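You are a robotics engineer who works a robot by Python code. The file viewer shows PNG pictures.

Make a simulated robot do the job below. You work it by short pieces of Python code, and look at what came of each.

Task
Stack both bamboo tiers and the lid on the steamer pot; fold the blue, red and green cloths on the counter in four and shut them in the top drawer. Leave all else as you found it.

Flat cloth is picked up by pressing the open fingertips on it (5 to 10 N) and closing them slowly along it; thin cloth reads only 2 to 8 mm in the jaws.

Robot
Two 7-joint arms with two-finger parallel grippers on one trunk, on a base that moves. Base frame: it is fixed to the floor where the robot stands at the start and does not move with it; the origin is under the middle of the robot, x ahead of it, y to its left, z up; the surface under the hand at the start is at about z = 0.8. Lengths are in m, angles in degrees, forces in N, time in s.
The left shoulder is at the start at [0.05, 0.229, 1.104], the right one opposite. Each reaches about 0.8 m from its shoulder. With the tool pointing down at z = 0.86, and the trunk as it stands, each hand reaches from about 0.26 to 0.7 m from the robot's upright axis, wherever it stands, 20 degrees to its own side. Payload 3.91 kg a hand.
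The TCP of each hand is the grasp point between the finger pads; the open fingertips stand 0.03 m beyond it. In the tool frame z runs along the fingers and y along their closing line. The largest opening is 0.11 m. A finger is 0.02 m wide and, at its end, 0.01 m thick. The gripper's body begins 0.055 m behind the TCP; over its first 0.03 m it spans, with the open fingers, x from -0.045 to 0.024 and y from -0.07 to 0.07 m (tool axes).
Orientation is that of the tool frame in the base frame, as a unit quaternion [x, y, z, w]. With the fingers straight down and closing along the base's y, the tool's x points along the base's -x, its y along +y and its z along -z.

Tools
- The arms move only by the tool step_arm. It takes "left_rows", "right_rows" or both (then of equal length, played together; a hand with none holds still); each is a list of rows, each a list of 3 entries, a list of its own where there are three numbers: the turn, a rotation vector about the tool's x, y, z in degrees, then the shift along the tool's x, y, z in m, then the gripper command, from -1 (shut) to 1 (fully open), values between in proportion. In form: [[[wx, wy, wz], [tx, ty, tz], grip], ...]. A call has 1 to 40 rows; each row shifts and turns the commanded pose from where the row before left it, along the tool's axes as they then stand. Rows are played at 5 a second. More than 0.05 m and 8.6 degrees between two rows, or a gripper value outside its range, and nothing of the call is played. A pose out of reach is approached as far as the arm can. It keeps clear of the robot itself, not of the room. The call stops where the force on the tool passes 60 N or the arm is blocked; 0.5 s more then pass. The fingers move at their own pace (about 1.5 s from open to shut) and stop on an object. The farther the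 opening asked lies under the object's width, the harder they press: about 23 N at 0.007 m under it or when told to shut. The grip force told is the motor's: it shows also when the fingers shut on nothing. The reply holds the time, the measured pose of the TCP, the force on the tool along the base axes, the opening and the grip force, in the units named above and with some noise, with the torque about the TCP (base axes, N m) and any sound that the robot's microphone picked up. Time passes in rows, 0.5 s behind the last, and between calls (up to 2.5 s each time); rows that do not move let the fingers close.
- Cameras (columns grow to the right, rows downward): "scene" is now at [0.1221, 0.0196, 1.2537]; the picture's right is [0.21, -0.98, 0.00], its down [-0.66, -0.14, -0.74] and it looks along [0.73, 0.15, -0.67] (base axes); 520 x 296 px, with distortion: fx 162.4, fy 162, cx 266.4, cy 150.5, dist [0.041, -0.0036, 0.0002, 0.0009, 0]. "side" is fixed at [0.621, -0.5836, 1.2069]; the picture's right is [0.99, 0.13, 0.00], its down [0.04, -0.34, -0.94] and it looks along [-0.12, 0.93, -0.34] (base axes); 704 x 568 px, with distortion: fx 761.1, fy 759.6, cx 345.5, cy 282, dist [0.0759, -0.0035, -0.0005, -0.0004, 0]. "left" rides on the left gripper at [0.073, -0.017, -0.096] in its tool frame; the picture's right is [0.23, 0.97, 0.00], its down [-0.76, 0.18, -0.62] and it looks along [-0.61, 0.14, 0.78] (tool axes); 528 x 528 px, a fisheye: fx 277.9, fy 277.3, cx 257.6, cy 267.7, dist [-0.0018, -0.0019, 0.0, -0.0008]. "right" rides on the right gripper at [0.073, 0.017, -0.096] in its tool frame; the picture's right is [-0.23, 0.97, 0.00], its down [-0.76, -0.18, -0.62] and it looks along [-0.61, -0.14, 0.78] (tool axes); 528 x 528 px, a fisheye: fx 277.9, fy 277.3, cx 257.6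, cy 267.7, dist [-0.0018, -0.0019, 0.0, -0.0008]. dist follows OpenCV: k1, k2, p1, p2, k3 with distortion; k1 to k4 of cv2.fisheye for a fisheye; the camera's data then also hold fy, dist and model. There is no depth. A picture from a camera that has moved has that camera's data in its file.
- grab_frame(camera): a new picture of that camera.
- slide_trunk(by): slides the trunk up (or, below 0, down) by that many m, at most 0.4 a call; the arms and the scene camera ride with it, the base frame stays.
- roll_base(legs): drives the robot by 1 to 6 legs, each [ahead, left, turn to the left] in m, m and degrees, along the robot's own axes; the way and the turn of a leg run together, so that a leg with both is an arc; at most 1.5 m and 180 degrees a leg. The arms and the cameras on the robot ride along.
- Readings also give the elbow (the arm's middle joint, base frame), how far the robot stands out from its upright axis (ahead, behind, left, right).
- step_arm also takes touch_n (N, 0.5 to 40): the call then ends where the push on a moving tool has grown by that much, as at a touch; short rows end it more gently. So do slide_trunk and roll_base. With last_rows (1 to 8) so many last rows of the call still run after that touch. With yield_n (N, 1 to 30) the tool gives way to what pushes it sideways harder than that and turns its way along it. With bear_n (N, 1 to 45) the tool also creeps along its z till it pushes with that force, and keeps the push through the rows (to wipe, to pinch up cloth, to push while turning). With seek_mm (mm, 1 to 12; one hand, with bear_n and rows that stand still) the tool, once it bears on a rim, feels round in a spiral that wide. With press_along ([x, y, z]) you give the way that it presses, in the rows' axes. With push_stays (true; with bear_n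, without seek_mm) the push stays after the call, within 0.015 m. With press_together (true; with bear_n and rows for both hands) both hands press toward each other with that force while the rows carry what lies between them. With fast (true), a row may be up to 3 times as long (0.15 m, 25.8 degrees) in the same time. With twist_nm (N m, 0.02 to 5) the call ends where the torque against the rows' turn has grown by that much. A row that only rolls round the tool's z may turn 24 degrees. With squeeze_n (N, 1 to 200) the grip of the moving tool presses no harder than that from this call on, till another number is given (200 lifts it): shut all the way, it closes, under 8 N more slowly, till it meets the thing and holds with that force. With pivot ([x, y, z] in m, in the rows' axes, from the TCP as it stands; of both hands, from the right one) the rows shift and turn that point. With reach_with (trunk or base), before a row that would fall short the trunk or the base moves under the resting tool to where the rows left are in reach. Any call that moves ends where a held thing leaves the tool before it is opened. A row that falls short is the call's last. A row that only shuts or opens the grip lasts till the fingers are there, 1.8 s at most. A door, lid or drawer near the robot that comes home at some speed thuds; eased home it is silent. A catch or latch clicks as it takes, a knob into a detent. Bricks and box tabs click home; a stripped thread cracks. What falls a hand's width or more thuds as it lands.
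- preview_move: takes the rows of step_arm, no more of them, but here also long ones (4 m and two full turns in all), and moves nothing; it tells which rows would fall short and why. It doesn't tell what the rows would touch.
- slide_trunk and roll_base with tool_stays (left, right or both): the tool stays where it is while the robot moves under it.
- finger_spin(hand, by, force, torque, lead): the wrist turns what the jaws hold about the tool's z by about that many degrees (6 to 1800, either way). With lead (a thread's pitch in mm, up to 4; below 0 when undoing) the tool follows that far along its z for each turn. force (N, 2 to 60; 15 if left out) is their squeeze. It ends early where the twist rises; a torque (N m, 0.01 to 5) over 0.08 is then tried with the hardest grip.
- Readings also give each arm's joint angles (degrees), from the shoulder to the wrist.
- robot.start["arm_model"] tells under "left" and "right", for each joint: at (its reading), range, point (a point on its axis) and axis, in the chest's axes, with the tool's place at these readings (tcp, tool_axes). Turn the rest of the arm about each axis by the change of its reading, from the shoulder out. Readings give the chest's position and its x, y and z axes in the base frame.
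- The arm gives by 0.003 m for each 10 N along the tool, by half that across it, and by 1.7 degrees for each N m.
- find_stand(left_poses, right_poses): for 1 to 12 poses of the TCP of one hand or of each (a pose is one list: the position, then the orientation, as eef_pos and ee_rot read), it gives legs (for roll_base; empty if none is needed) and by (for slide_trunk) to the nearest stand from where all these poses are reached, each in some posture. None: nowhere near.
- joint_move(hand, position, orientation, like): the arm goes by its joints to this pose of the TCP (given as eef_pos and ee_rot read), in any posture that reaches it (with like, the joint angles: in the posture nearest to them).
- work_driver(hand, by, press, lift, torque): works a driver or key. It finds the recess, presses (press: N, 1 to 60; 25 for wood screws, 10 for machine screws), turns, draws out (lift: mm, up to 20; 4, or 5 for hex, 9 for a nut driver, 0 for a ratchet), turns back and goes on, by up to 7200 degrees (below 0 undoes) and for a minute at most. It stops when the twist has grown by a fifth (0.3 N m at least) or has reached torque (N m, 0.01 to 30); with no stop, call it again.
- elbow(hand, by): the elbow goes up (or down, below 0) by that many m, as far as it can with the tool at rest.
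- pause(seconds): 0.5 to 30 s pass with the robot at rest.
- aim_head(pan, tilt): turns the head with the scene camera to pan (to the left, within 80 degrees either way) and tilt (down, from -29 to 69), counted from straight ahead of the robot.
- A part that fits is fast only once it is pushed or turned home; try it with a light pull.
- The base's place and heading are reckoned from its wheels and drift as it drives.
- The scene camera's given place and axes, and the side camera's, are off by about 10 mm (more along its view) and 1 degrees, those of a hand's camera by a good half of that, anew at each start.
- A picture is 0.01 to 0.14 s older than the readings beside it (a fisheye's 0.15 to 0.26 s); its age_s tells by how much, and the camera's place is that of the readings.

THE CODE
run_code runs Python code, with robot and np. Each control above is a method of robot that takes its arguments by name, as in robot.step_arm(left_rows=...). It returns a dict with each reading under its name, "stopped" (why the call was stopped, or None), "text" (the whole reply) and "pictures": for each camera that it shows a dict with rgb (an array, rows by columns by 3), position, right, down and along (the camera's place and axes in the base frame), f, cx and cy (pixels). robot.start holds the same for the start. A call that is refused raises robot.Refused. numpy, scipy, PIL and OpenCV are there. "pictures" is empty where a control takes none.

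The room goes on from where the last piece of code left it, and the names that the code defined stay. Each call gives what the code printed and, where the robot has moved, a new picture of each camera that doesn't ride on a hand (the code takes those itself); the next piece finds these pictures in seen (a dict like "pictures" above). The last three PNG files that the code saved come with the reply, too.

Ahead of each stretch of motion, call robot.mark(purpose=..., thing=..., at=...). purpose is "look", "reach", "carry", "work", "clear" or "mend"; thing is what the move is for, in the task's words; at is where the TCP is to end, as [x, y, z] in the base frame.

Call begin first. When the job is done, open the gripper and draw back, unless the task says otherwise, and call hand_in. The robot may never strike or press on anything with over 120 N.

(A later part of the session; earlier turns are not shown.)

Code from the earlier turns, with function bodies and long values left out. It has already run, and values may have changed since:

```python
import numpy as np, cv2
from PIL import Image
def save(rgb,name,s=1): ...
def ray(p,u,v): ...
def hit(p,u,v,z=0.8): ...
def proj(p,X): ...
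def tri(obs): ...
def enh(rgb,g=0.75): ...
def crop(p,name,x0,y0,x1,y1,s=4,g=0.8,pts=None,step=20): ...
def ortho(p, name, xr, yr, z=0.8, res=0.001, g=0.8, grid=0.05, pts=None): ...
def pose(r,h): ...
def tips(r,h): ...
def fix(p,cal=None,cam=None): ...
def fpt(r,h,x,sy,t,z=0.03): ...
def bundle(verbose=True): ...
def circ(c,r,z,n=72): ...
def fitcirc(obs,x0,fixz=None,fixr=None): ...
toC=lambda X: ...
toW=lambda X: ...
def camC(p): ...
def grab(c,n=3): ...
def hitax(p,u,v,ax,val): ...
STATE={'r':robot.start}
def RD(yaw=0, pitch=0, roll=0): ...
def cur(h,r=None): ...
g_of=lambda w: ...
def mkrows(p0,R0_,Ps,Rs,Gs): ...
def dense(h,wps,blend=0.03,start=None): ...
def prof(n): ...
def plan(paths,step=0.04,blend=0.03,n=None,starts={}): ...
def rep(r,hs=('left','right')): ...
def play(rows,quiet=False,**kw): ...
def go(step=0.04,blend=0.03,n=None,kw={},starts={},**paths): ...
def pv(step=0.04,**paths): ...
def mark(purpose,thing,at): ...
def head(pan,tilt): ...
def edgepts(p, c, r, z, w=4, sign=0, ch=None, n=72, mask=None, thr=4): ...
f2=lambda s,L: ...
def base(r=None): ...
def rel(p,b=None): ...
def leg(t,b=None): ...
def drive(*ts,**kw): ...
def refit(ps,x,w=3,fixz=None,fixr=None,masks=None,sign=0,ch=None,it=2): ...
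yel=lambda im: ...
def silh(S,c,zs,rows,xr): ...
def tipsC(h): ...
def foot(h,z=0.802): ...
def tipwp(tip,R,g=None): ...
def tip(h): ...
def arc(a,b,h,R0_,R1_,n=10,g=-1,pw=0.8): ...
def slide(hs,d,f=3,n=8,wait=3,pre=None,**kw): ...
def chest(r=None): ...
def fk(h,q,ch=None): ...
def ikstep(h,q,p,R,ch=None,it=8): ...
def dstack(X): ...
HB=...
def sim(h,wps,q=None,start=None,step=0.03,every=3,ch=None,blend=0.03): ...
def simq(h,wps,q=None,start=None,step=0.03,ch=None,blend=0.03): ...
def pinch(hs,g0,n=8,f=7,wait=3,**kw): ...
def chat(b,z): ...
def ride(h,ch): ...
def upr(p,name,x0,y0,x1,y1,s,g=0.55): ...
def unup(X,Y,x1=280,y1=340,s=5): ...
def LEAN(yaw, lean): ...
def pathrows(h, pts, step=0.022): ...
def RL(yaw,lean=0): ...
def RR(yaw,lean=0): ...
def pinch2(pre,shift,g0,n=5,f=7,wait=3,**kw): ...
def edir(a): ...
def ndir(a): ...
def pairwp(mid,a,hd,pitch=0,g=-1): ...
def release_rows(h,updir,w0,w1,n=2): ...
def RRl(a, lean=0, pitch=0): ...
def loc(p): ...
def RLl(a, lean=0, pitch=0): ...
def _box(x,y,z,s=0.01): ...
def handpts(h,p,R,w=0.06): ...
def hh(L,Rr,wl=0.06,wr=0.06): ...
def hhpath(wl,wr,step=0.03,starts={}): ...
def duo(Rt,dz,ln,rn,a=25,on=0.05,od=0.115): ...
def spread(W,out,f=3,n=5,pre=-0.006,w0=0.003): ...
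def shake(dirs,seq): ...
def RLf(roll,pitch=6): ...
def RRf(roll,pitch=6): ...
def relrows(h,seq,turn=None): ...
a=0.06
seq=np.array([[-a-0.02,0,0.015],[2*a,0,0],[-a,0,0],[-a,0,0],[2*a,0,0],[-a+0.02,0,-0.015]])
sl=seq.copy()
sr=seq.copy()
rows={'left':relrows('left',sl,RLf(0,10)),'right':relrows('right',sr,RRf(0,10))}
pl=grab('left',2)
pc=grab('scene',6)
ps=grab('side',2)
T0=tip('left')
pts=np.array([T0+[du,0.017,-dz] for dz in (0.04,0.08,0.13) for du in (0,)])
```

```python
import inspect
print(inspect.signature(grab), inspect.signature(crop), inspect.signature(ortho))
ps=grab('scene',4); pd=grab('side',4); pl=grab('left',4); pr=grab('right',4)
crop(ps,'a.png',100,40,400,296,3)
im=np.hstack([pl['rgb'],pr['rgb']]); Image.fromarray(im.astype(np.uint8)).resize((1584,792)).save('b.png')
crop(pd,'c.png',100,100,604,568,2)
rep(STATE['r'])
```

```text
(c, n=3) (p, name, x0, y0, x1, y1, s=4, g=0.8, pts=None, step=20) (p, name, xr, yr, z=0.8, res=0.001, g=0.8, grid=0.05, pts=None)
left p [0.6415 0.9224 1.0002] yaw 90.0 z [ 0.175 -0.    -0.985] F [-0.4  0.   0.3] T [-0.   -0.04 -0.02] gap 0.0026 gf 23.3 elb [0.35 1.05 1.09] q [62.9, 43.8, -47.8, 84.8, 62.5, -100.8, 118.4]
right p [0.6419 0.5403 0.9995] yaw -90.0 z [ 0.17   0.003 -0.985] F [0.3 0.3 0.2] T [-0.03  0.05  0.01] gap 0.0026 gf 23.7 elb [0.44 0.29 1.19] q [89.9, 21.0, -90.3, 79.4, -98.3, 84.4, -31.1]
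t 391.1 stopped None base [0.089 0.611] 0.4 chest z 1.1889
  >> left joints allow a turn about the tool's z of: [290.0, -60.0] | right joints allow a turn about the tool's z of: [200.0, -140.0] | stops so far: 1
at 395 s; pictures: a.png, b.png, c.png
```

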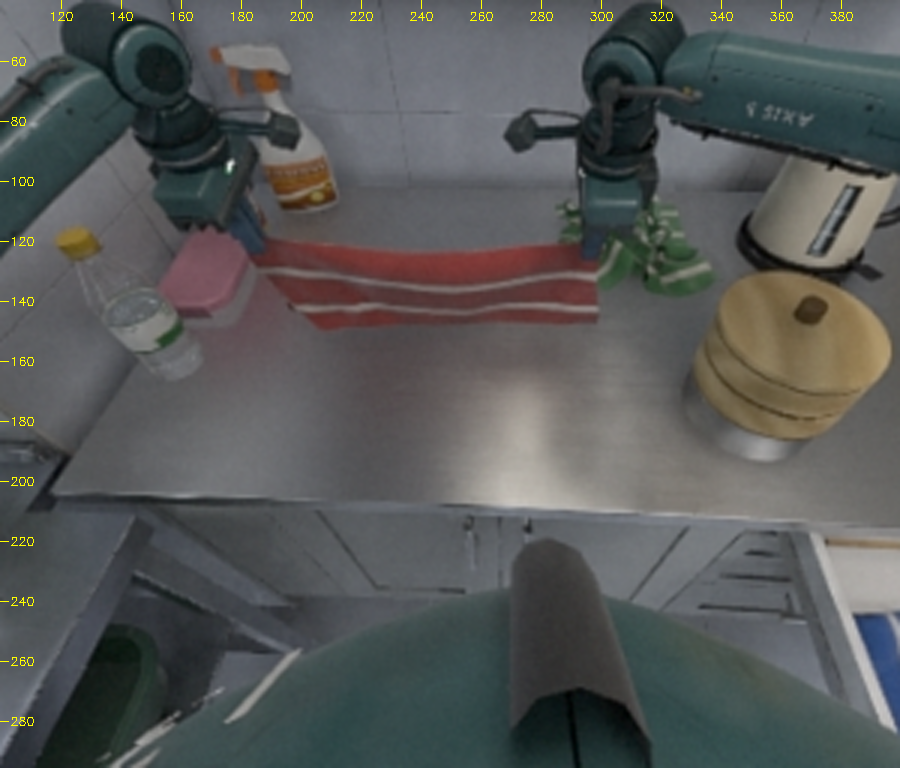

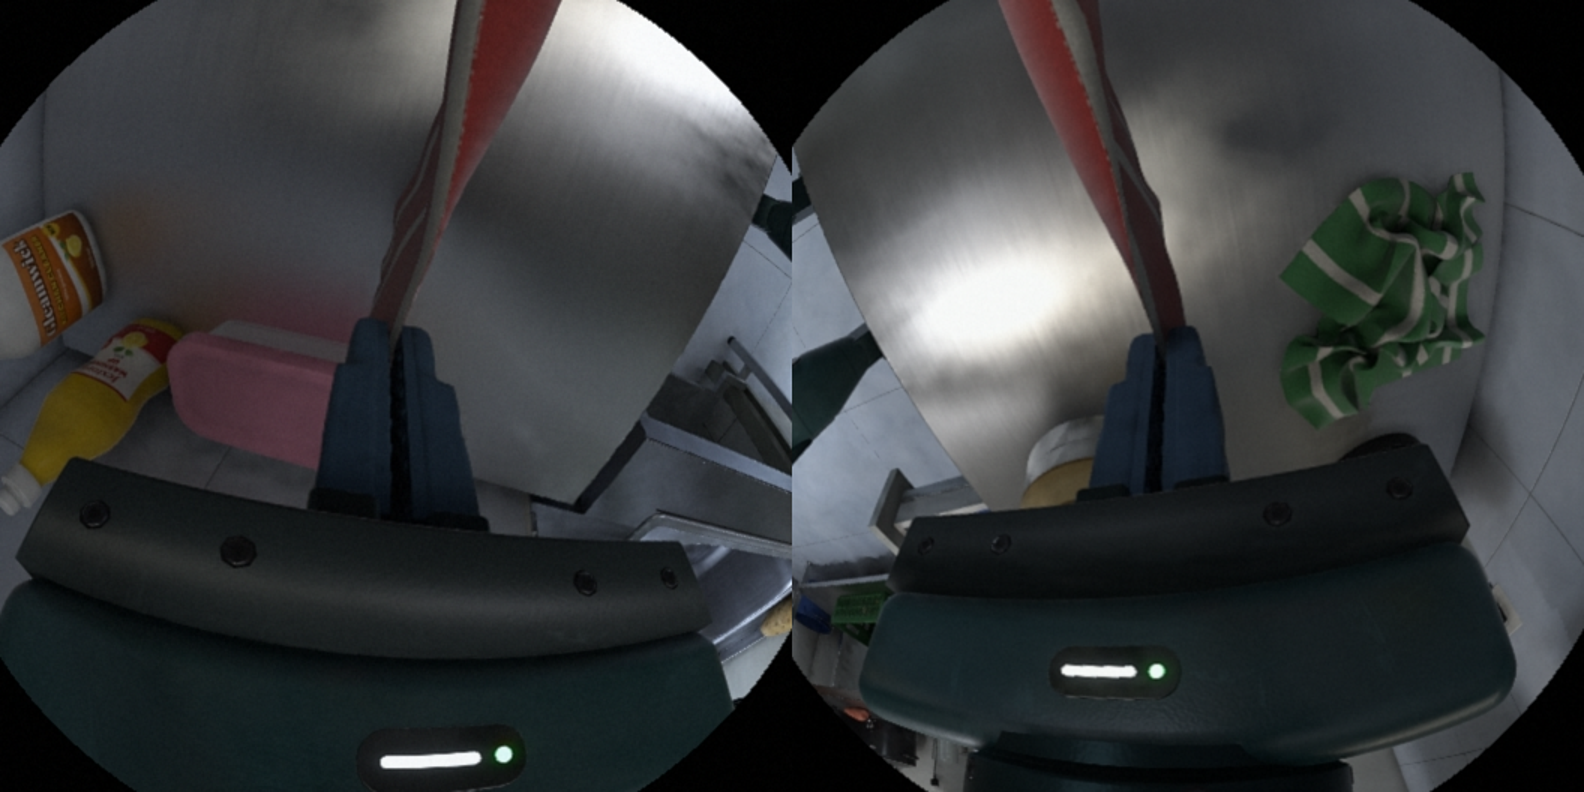

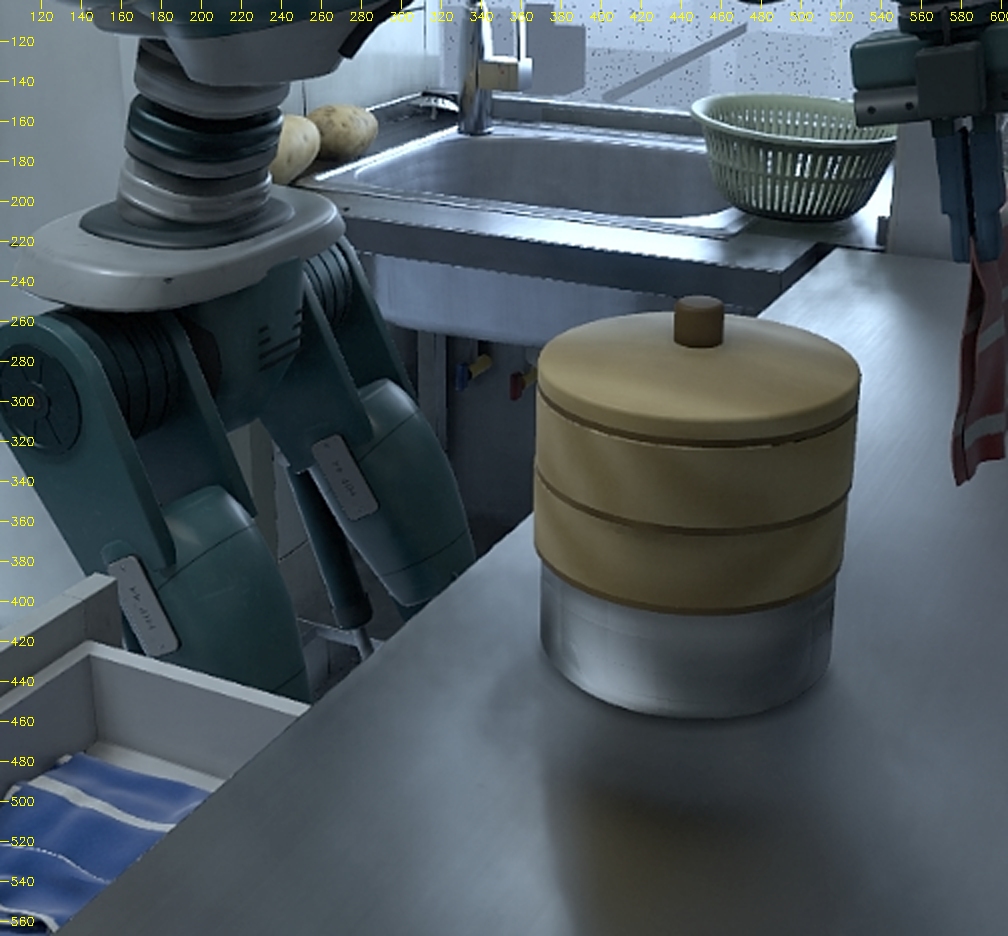

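```python
ps=grab('scene',10); pl=grab('left',10)
crop(ps,'a.png',170,105,310,165,8,step=10)
crop(pl,'b.png',200,60,380,260,5,g=0.6)
crop(pd,'c.png',540,180,660,360,5,g=0.6)
```

```text
at 395 s; pictures: a.png, b.png, c.png
```

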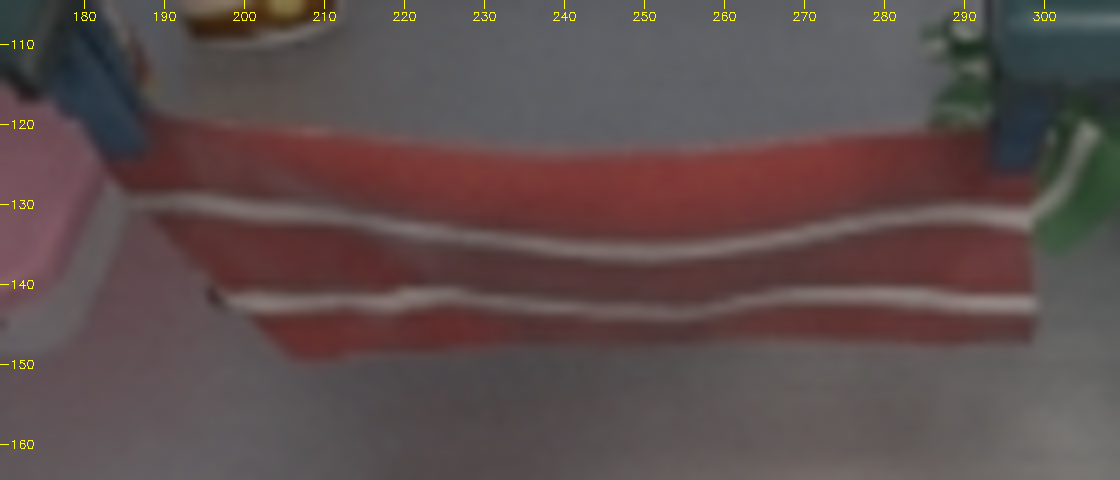

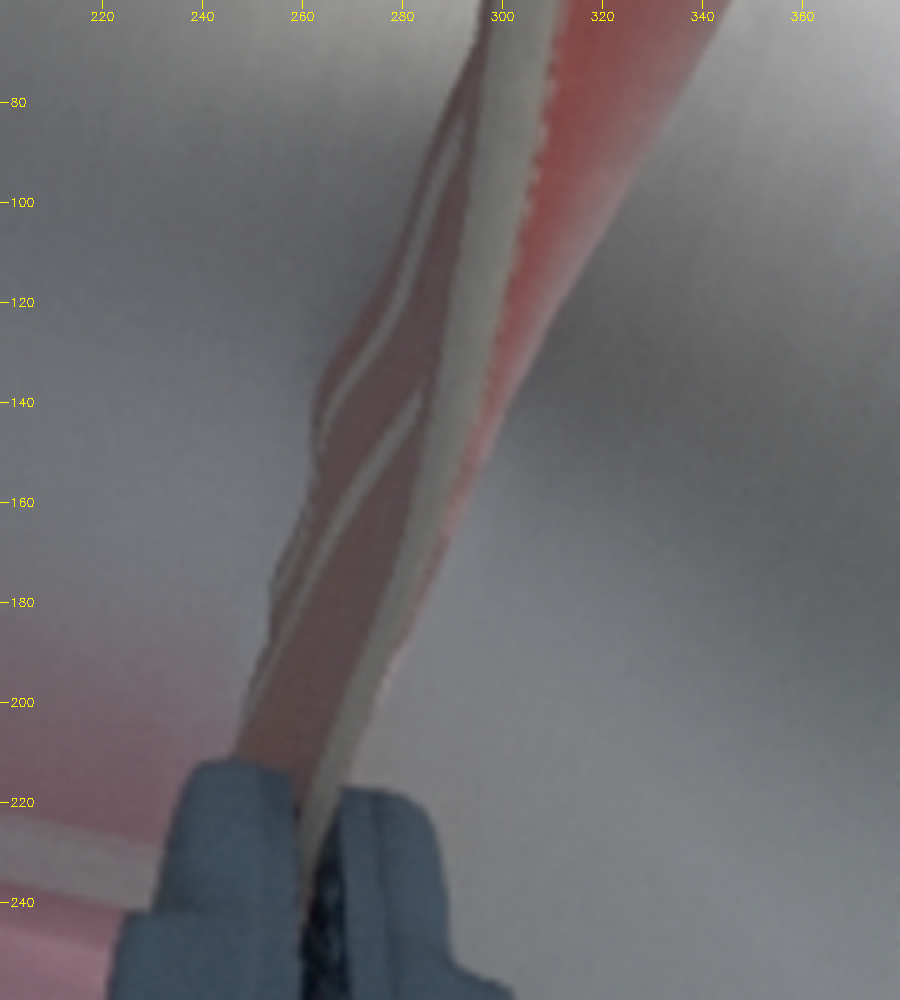

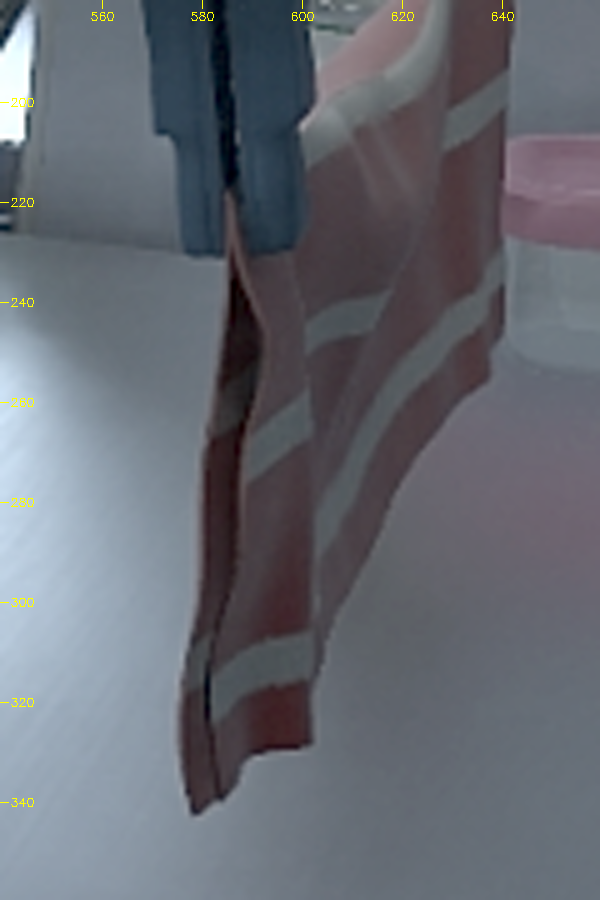

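```python
tl,tr=tip('left'),tip('right'); print(tl,tr)
pts=[]
for z in np.arange(0.97,0.835,-0.013):
    pts.append([0.647,0.935,z]); pts.append([0.647,0.525,z])
for v in np.arange(0.525,0.936,0.041): pts.append([0.647,v,0.84])
crop(ps,'a.png',170,105,240,165,14,step=10,pts=np.array(pts),g=0.6)
for px in [(206,149.5),(196,141),(198,142.5),(186,130),(298.5,147),(232,148)]:
    d=ray(ps,*px); o=np.array(ps['position'])
    print(px,[np.round(o+d*(u-o[0])/d[0],3) for u in (0.647,0.63,0.612)])
```

```text
[0.64676473 0.92236202 0.9706613 ] [0.64700415 0.54044385 0.9699356 ]
(206, 149.5) [array([0.647, 0.895, 0.82 ]), array([0.63 , 0.885, 0.841]), array([0.612, 0.873, 0.862])]
(196, 141) [array([0.647, 0.92 , 0.871]), array([0.63 , 0.908, 0.889]), array([0.612, 0.896, 0.908])]
(198, 142.5) [array([0.647, 0.915, 0.863]), array([0.63 , 0.903, 0.881]), array([0.612, 0.891, 0.901])]
(186, 130) [array([0.647, 0.937, 0.929]), array([0.63 , 0.925, 0.945]), array([0.612, 0.912, 0.961])]
(298.5, 147) [array([0.647, 0.514, 0.85 ]), array([0.63 , 0.519, 0.869]), array([0.612, 0.523, 0.889])]
(232, 148) [array([0.647, 0.784, 0.834]), array([0.63 , 0.778, 0.854]), array([0.612, 0.771, 0.874])]
at 395 s; pictures: a.png
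```

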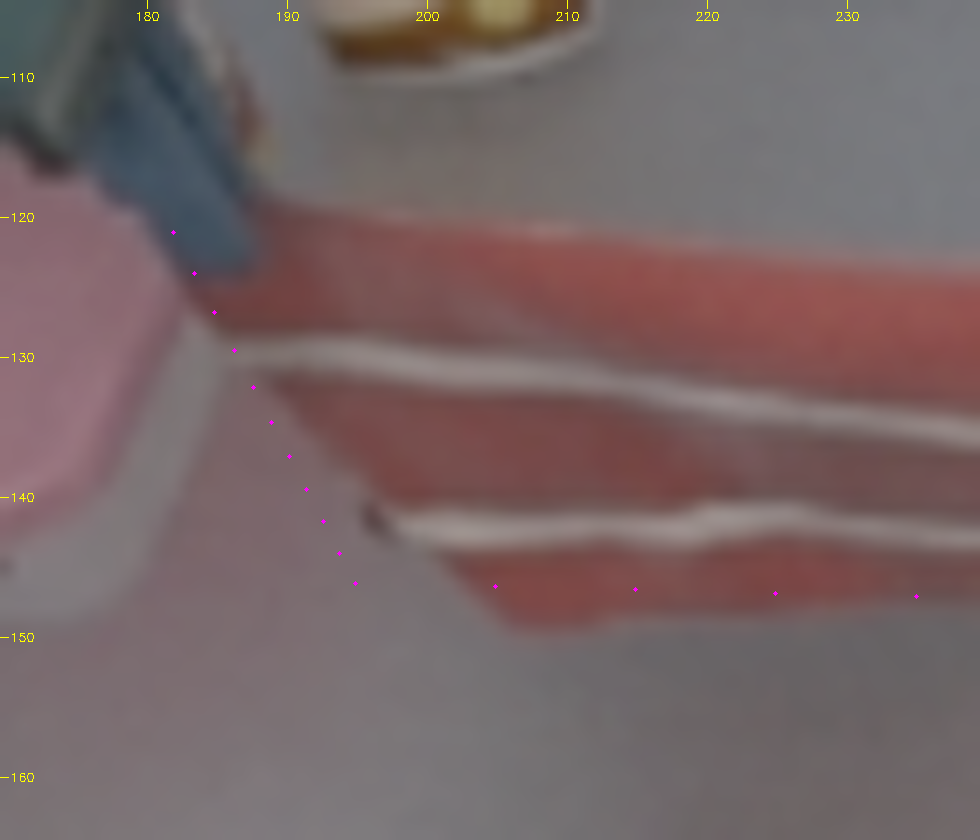

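```python
def pw(lst,a=0):
    L=[];Rr=[]
    for (m,hd,p) in lst:
        l,r=pairwp(m,a,hd,p); L.append(l); Rr.append(r)
    return L,Rr
back=[((0.635,0.745,0.937),0.193,10),((0.59,0.742,0.897),0.193,14),((0.53,0.728,0.877),0.193,18),((0.47,0.72,0.89),0.193,12),((0.435,0.73,0.955),0.193,0)]
lay=[((0.46,0.73,0.921),0.193,-5),((0.50,0.73,0.893),0.193,-11),((0.545,0.73,0.848),0.193,-18),((0.582,0.73,0.815),0.193,-24)]
L,Rr=pw(back+lay)
sim('left',L,every=2); sim('right',Rr,every=2)
pv(left=L,right=Rr)
```

```text
2 [0.631 0.932 0.976] elb [0.34 1.06 1.09] q [ 59  46 -48  87  62 -98 118] err 0.000 arm-stack 0.506 hand-stack 0.442
4 [0.594 0.935 0.937] elb [0.3  1.08 1.07] q [ 49  53 -47  99  61 -90 123] err 0.000 arm-stack 0.494 hand-stack 0.436
6 [0.544 0.926 0.913] elb [0.25 1.11 1.07] q [ 40  61 -46 112  58 -83 131] err 0.000 arm-stack 0.481 hand-stack 0.425
8 [0.49  0.917 0.913] elb [0.22 1.12 1.09] q [ 35  67 -46 123  59 -83 138] err 0.000 arm-stack 0.479 hand-stack 0.419
10 [0.452 0.917 0.947] elb [0.22 1.13 1.11] q [ 38  71 -43 128  70 -92 139] err 0.000 arm-stack 0.493 hand-stack 0.428
12 [0.446 0.923 0.97 ] elb [0.24 1.13 1.1 ] q [  43   68  -42  123   80 -103  138] err 0.000 arm-stack 0.503 hand-stack 0.437
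14 [0.486 0.923 0.935] elb [0.27 1.1  1.08] q [  46   58  -47  108   76 -107  131] err 0.000 arm-stack 0.484 hand-stack 0.424
16 [0.53  0.923 0.899] elb [0.31 1.06 1.06] q [  50   48  -51   90   73 -109  123] err 0.000 arm-stack 0.473 hand-stack 0.420
18 [0.572 0.923 0.861] elb [0.36 1.02 1.05] q [  55   37  -56   67   69 -109  113] err 0.000 arm-stack 0.470 hand-stack 0.419
20 [0.594 0.923 0.842] elb [0.38 0.99 1.05] q [  59   30  -58   52   67 -108  106] err 0.000 arm-stack 0.473 hand-stack 0.421
left min arm-stack 0.470 hand-stack 0.419 max err 0.000
2 [0.631 0.548 0.975] elb [0.44 0.3  1.18] q [  88   21  -92   82 -100   82  -28] err 0.000 arm-stack 0.139 hand-stack 0.108
4 [0.593 0.549 0.936] elb [0.43 0.28 1.16] q [  85   24  -95   94 -108   79  -18] err 0.000 arm-stack 0.120 hand-stack 0.083
6 [0.543 0.54  0.913] elb [0.42 0.25 1.15] q [  83   29  -99  107 -117   78   -7] err 0.000 arm-stack 0.109 hand-stack 0.070
8 [0.489 0.531 0.913] elb [0.41 0.24 1.15] q [  82   33 -100  118 -117   81    0] err 0.000 arm-stack 0.116 hand-stack 0.074
10 [0.451 0.531 0.948] elb [0.41 0.23 1.16] q [  85   33  -95  123 -105   85    0] err 0.000 arm-stack 0.144 hand-stack 0.094
12 [0.447 0.537 0.97 ] elb [0.41 0.24 1.17] q [ 86  32 -92 118 -93  88  -4] err 0.000 arm-stack 0.155 hand-stack 0.105
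14 [0.487 0.537 0.935] elb [0.42 0.25 1.15] q [ 83  29 -93 103 -90  87 -16] err 0.000 arm-stack 0.120 hand-stack 0.077
16 [0.53  0.537 0.899] elb [0.43 0.28 1.13] q [ 79  23 -94  85 -86  88 -28] err 0.000 arm-stack 0.087 hand-stack 0.065
18 [0.573 0.537 0.861] elb [0.43 0.33 1.11] q [ 76  14 -94  62 -83  90 -43] err 0.000 arm-stack 0.060 hand-stack 0.067
20 [0.594 0.537 0.842] elb [0.44 0.37 1.1 ] q [ 74   7 -95  44 -82  93 -52] err 0.000 arm-stack 0.051 hand-stack 0.074
right min arm-stack 0.051 hand-stack 0.065 max err 0.000
15 rows: every row is in reach
at 395 s; pictures: scene, side
```

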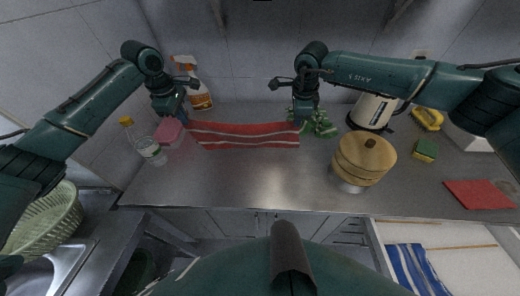

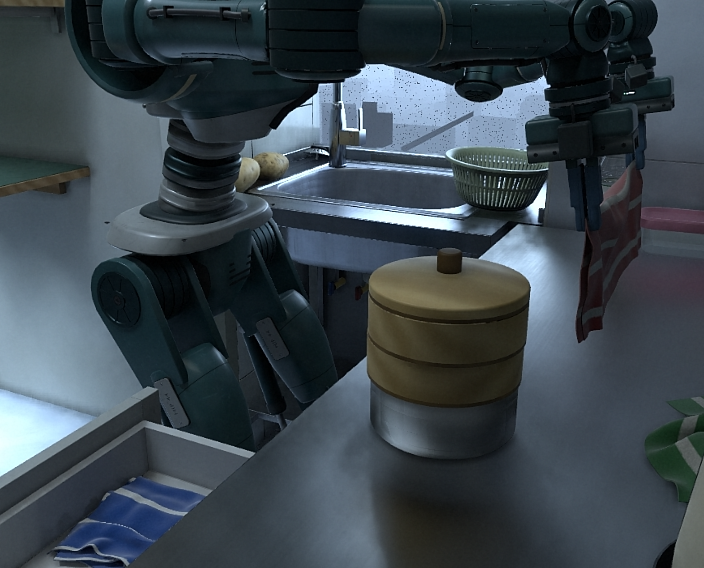

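```python
L,Rr=pw(back)
mark('mend','red cloth',L[-1][0])
go(left=L,right=Rr,step=0.028)
ps=grab('scene',8); pd=grab('side',4); pl=grab('left',4); pr=grab('right',4)
crop(ps,'a.png',120,100,340,230,5)
im=np.hstack([pl['rgb'],pr['rgb']]); Image.fromarray(im.astype(np.uint8)).resize((1584,792)).save('b.png')
crop(pd,'c.png',300,130,560,420,4,g=0.6)
```

```text
left p [0.435  0.923  0.9862] yaw 89.6 z [-0.002  0.004 -1.   ] F [-0.3 -0.1  0.1] T [ 0.01 -0.07 -0.01] gap 0.0026 gf 22.9 elb [0.23 1.13 1.12] q [45.4, 71.1, -42.5, 127.1, 82.0, -101.6, 139.0]
right p [0.4348 0.5362 0.9856] yaw -89.8 z [ 0.002 -0.001 -1.   ] F [ 0.2  0.2 -0.1] T [-0.    0.01  0.01] gap 0.0026 gf 23.3 elb [0.41 0.24 1.18] q [88.3, 32.5, -90.9, 121.8, -92.3, 89.3, -0.8]
t 398.3 stopped None base [0.089 0.611] 0.4 chest z 1.1889
  >> left joints allow a turn about the tool's z of: [310.0, -30.0] | right joints allow a turn about the tool's z of: [170.0, -170.0] | stops so far: 1
at 399 s; pictures: scene, side, a.png, b.png, c.png
```

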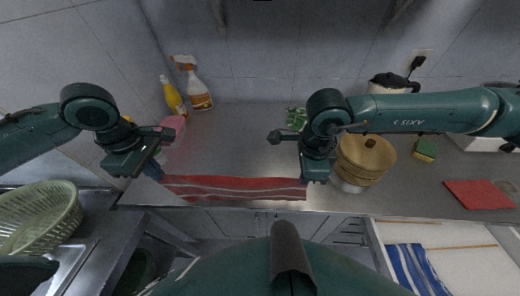

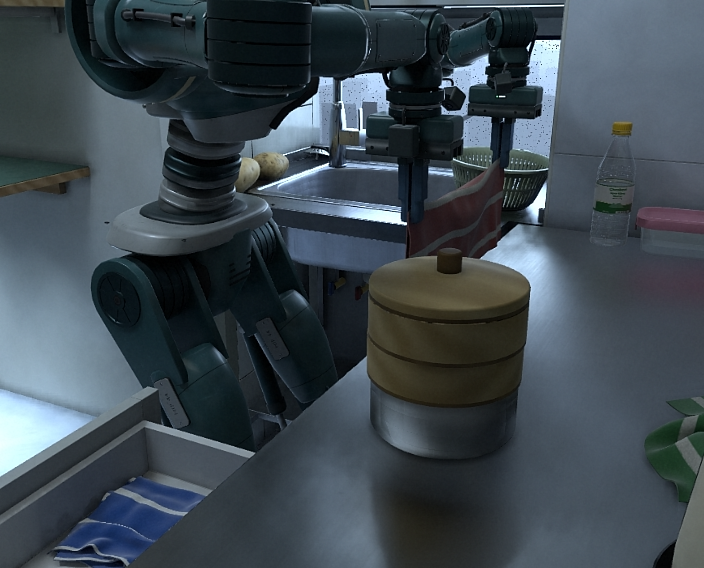

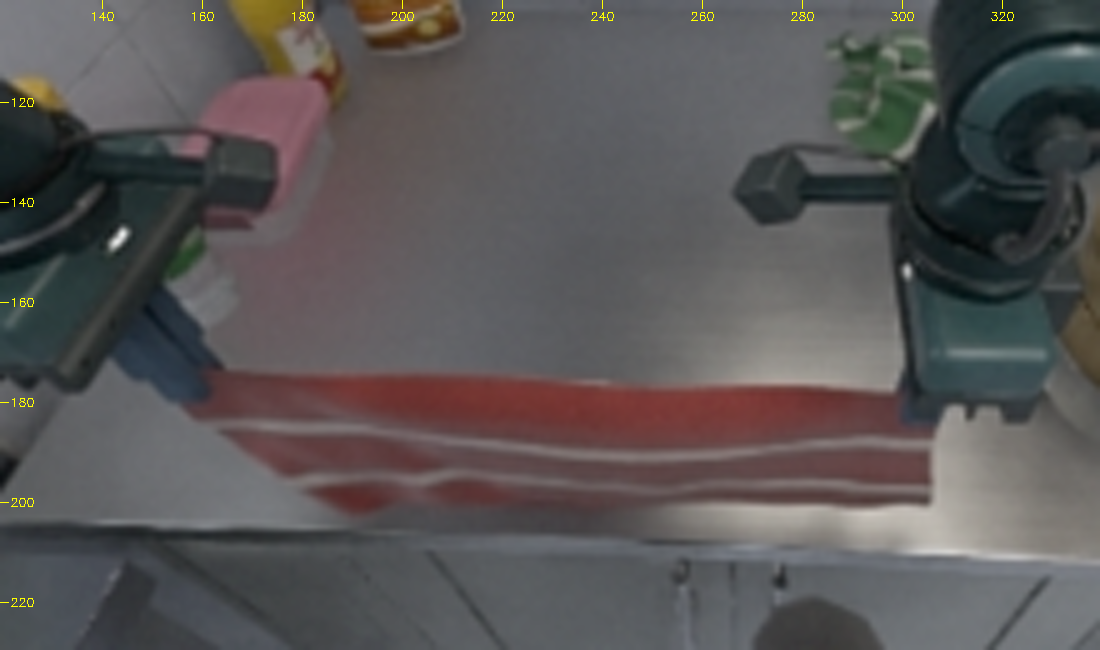

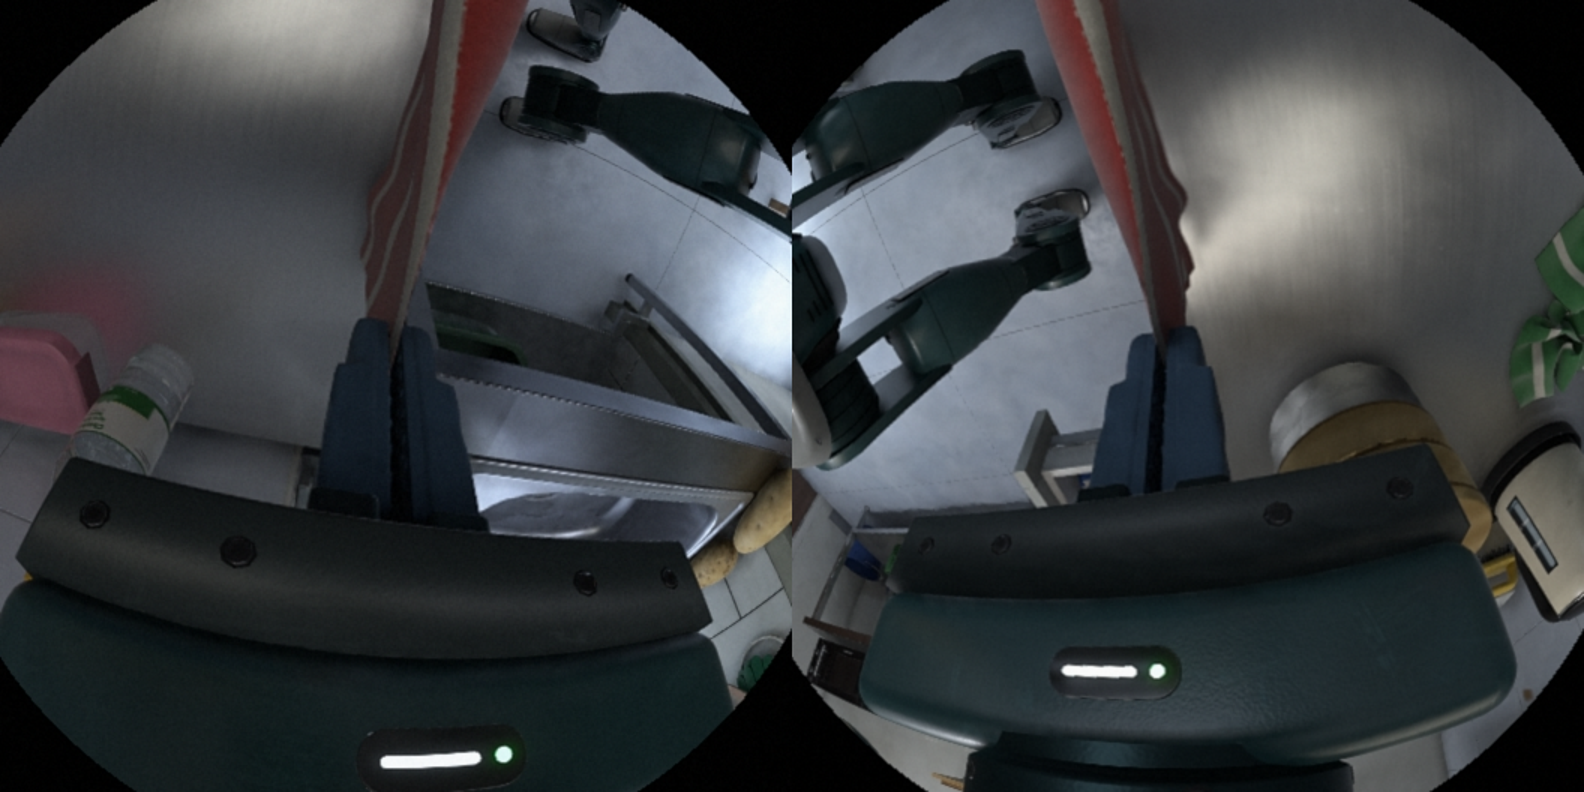

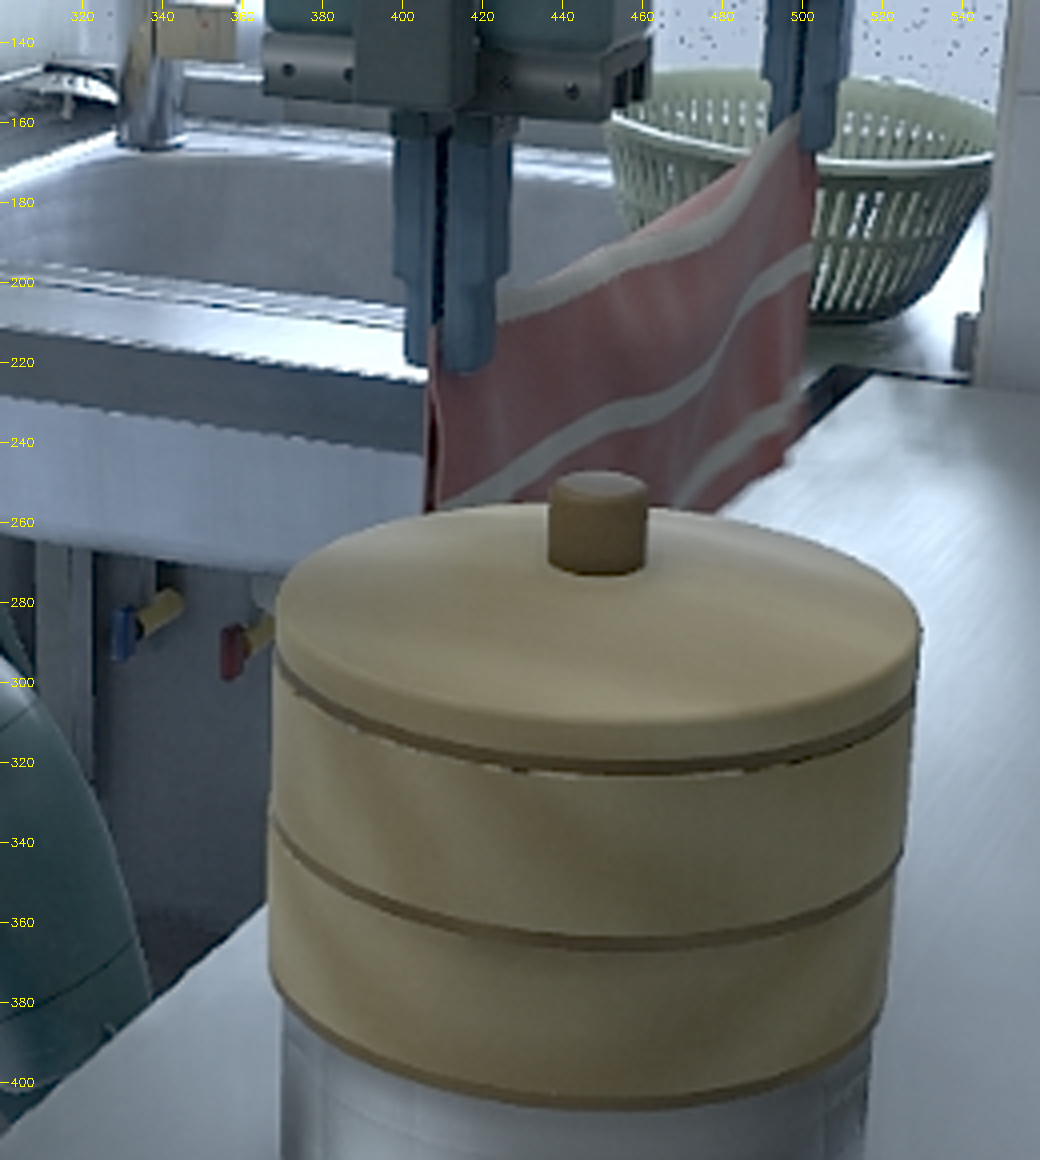

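```python
lay=[((0.46,0.73,0.921),0.193,-4),((0.50,0.73,0.893),0.193,-10),((0.545,0.73,0.848),0.193,-16),((0.583,0.73,0.815),0.193,-21)]
L,Rr=pw(lay)
mark('work','red cloth',L[-1][0])
go(left=L,right=Rr,step=0.022)
ps=grab('scene',8); pd=grab('side',4); pl=grab('left',4); pr=grab('right',4)
crop(ps,'a.png',140,120,340,230,5)
im=np.hstack([pl['rgb'],pr['rgb']]); Image.fromarray(im.astype(np.uint8)).resize((1584,792)).save('b.png')
ortho(pl,'c.png',(0.40,0.66),(0.76,1.0),0.803,0.0003)
```

```text
left p [0.5935 0.9229 0.8425] yaw 90.1 z [-0.355 -0.005 -0.935] F [ 0.  -0.1  0.3] T [-0.02 -0.04  0.01] gap 0.0026 gf 23.2 elb [0.37 1.   1.06] q [59.1, 33.3, -61.5, 56.8, 70.1, -103.9, 108.9]
right p [0.5934 0.5368 0.8426] yaw -89.9 z [-0.357  0.004 -0.934] F [ 0.1 -0.2  0.2] T [0.02 0.02 0.01] gap 0.0026 gf 23.1 elb [0.44 0.36 1.1 ] q [73.8, 9.5, -94.0, 50.3, -84.2, 90.4, -49.2]
t 401.8 stopped None base [0.089 0.611] 0.4 chest z 1.1892
  >> left joints allow a turn about the tool's z of: [280.0, -60.0] | right joints allow a turn about the tool's z of: [220.0, -120.0] | stops so far: 1
at 402 s; pictures: scene, side, a.png, b.png, c.png
```

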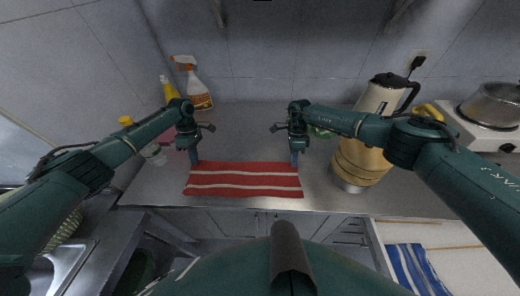

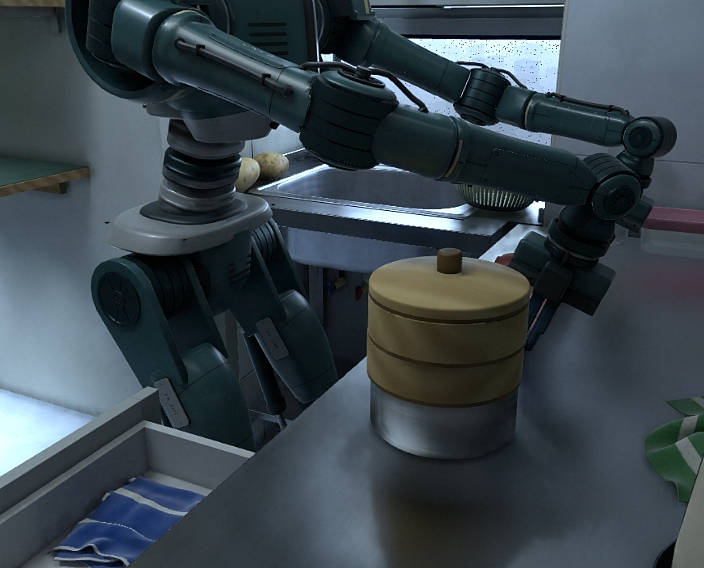

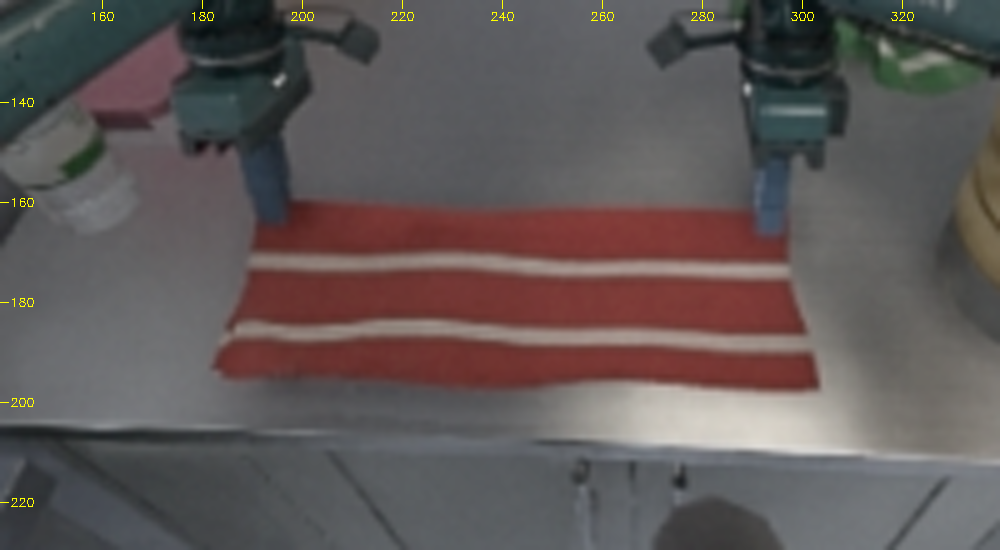

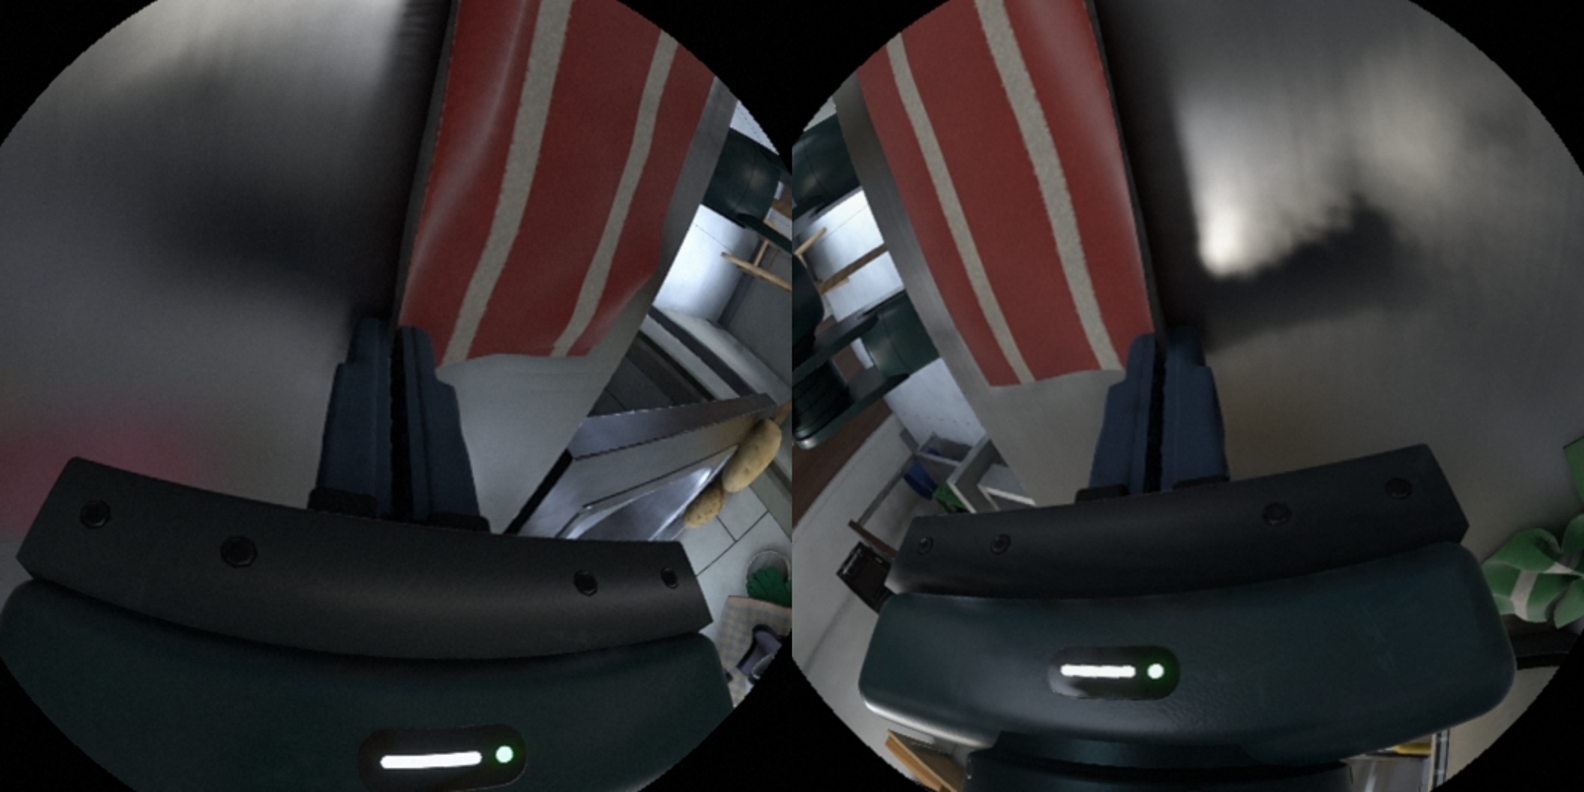

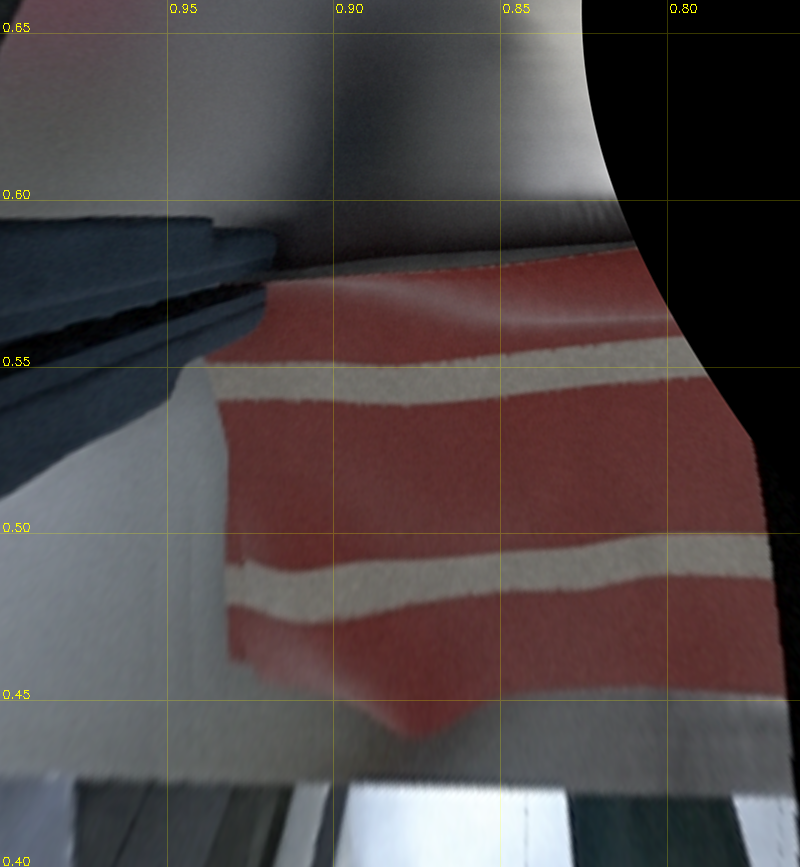

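```python
pl=grab('left',10); ps=grab('scene',12)
crop(pl,'a.png',340,140,470,260,8,g=0.6,step=10)
crop(ps,'b.png',175,170,225,205,18,g=0.7,step=5)
plA=pl; psA=ps
```

```text
at 402 s; pictures: a.png, b.png
```

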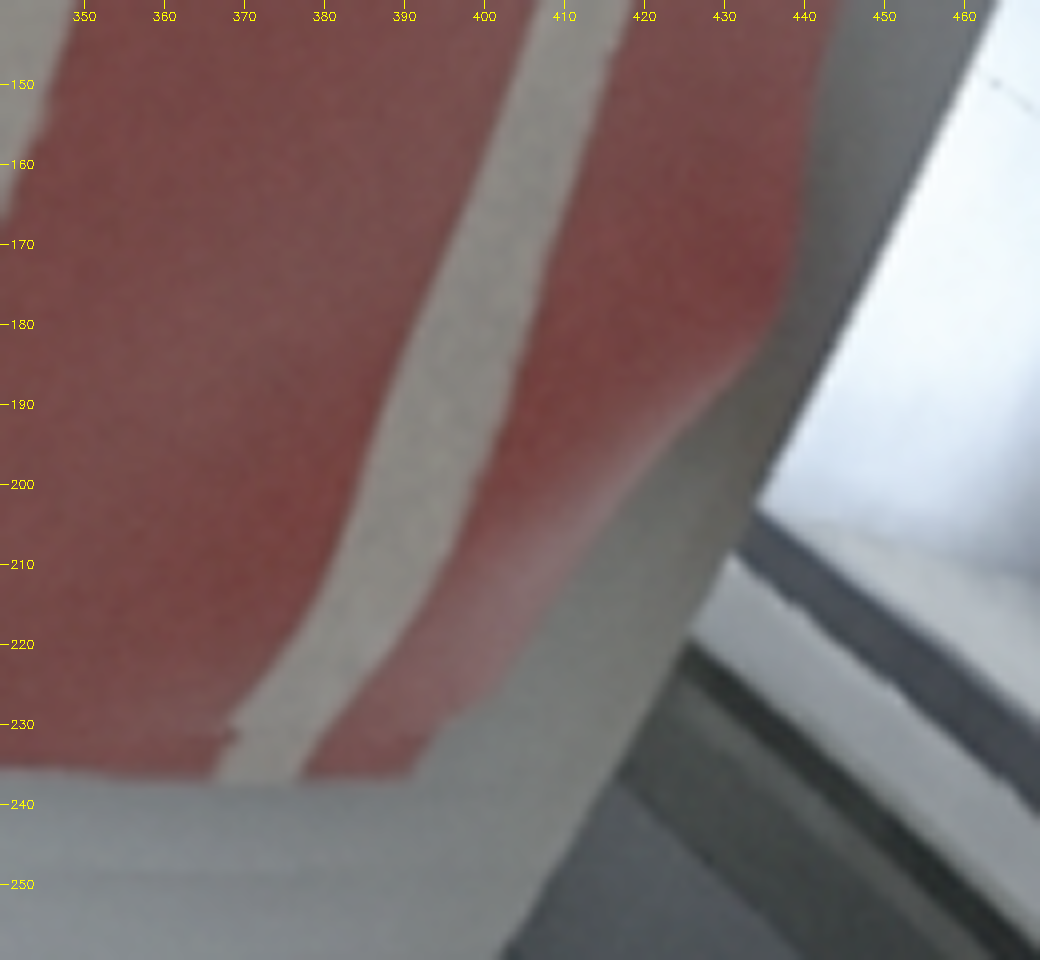

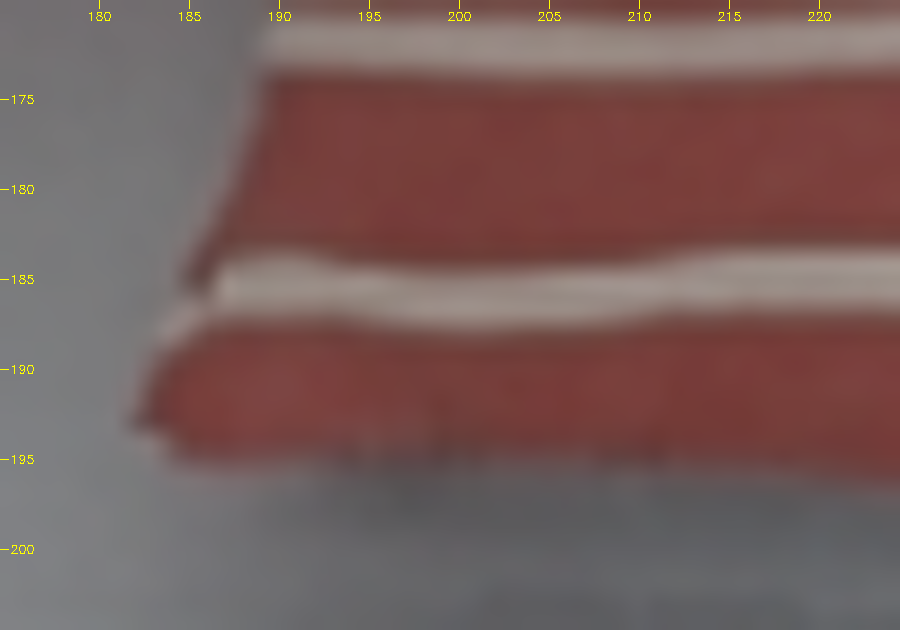

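```python
print(HB.shape, HB.min(0), HB.max(0))
far=np.array([0.585,0.727,0.803]); near=np.array([0.467,0.727,0.803])
for pl_,pr_ in [(-18,32),(-10,30),(-25,25),(0,30)]:
    L=tipwp(far,RLl(0,0,pl_)); R_=tipwp(near,RRl(0,0,pr_)); print('inward',pl_,pr_,hh(L,R_))
for pl_,pr_ in [(0,0),(5,-5),(10,-5),(10,0),(15,0),(20,0),(15,-10),(20,-10),(25,-5)]:
    L=tipwp(near,RLl(0,0,pl_)); R_=tipwp(far,RRl(0,0,pr_)); print('outward',pl_,pr_,hh(L,R_))
```

```text
(19, 3) [-0.062 -0.07  -0.1  ] [0.095 0.07  0.03 ]
inward -18 32 0.035
inward -10 30 0.013
inward -25 25 0.032
inward 0 30 0.004
outward 0 0 0.023
outward 5 -5 0.043
outward 10 -5 0.051
outward 10 0 0.044
outward 15 0 0.052
outward 20 0 0.06
outward 15 -10 0.067
outward 20 -10 0.075
outward 25 -5 0.076
at 402 s; pictures: none, as the robot has not moved
```

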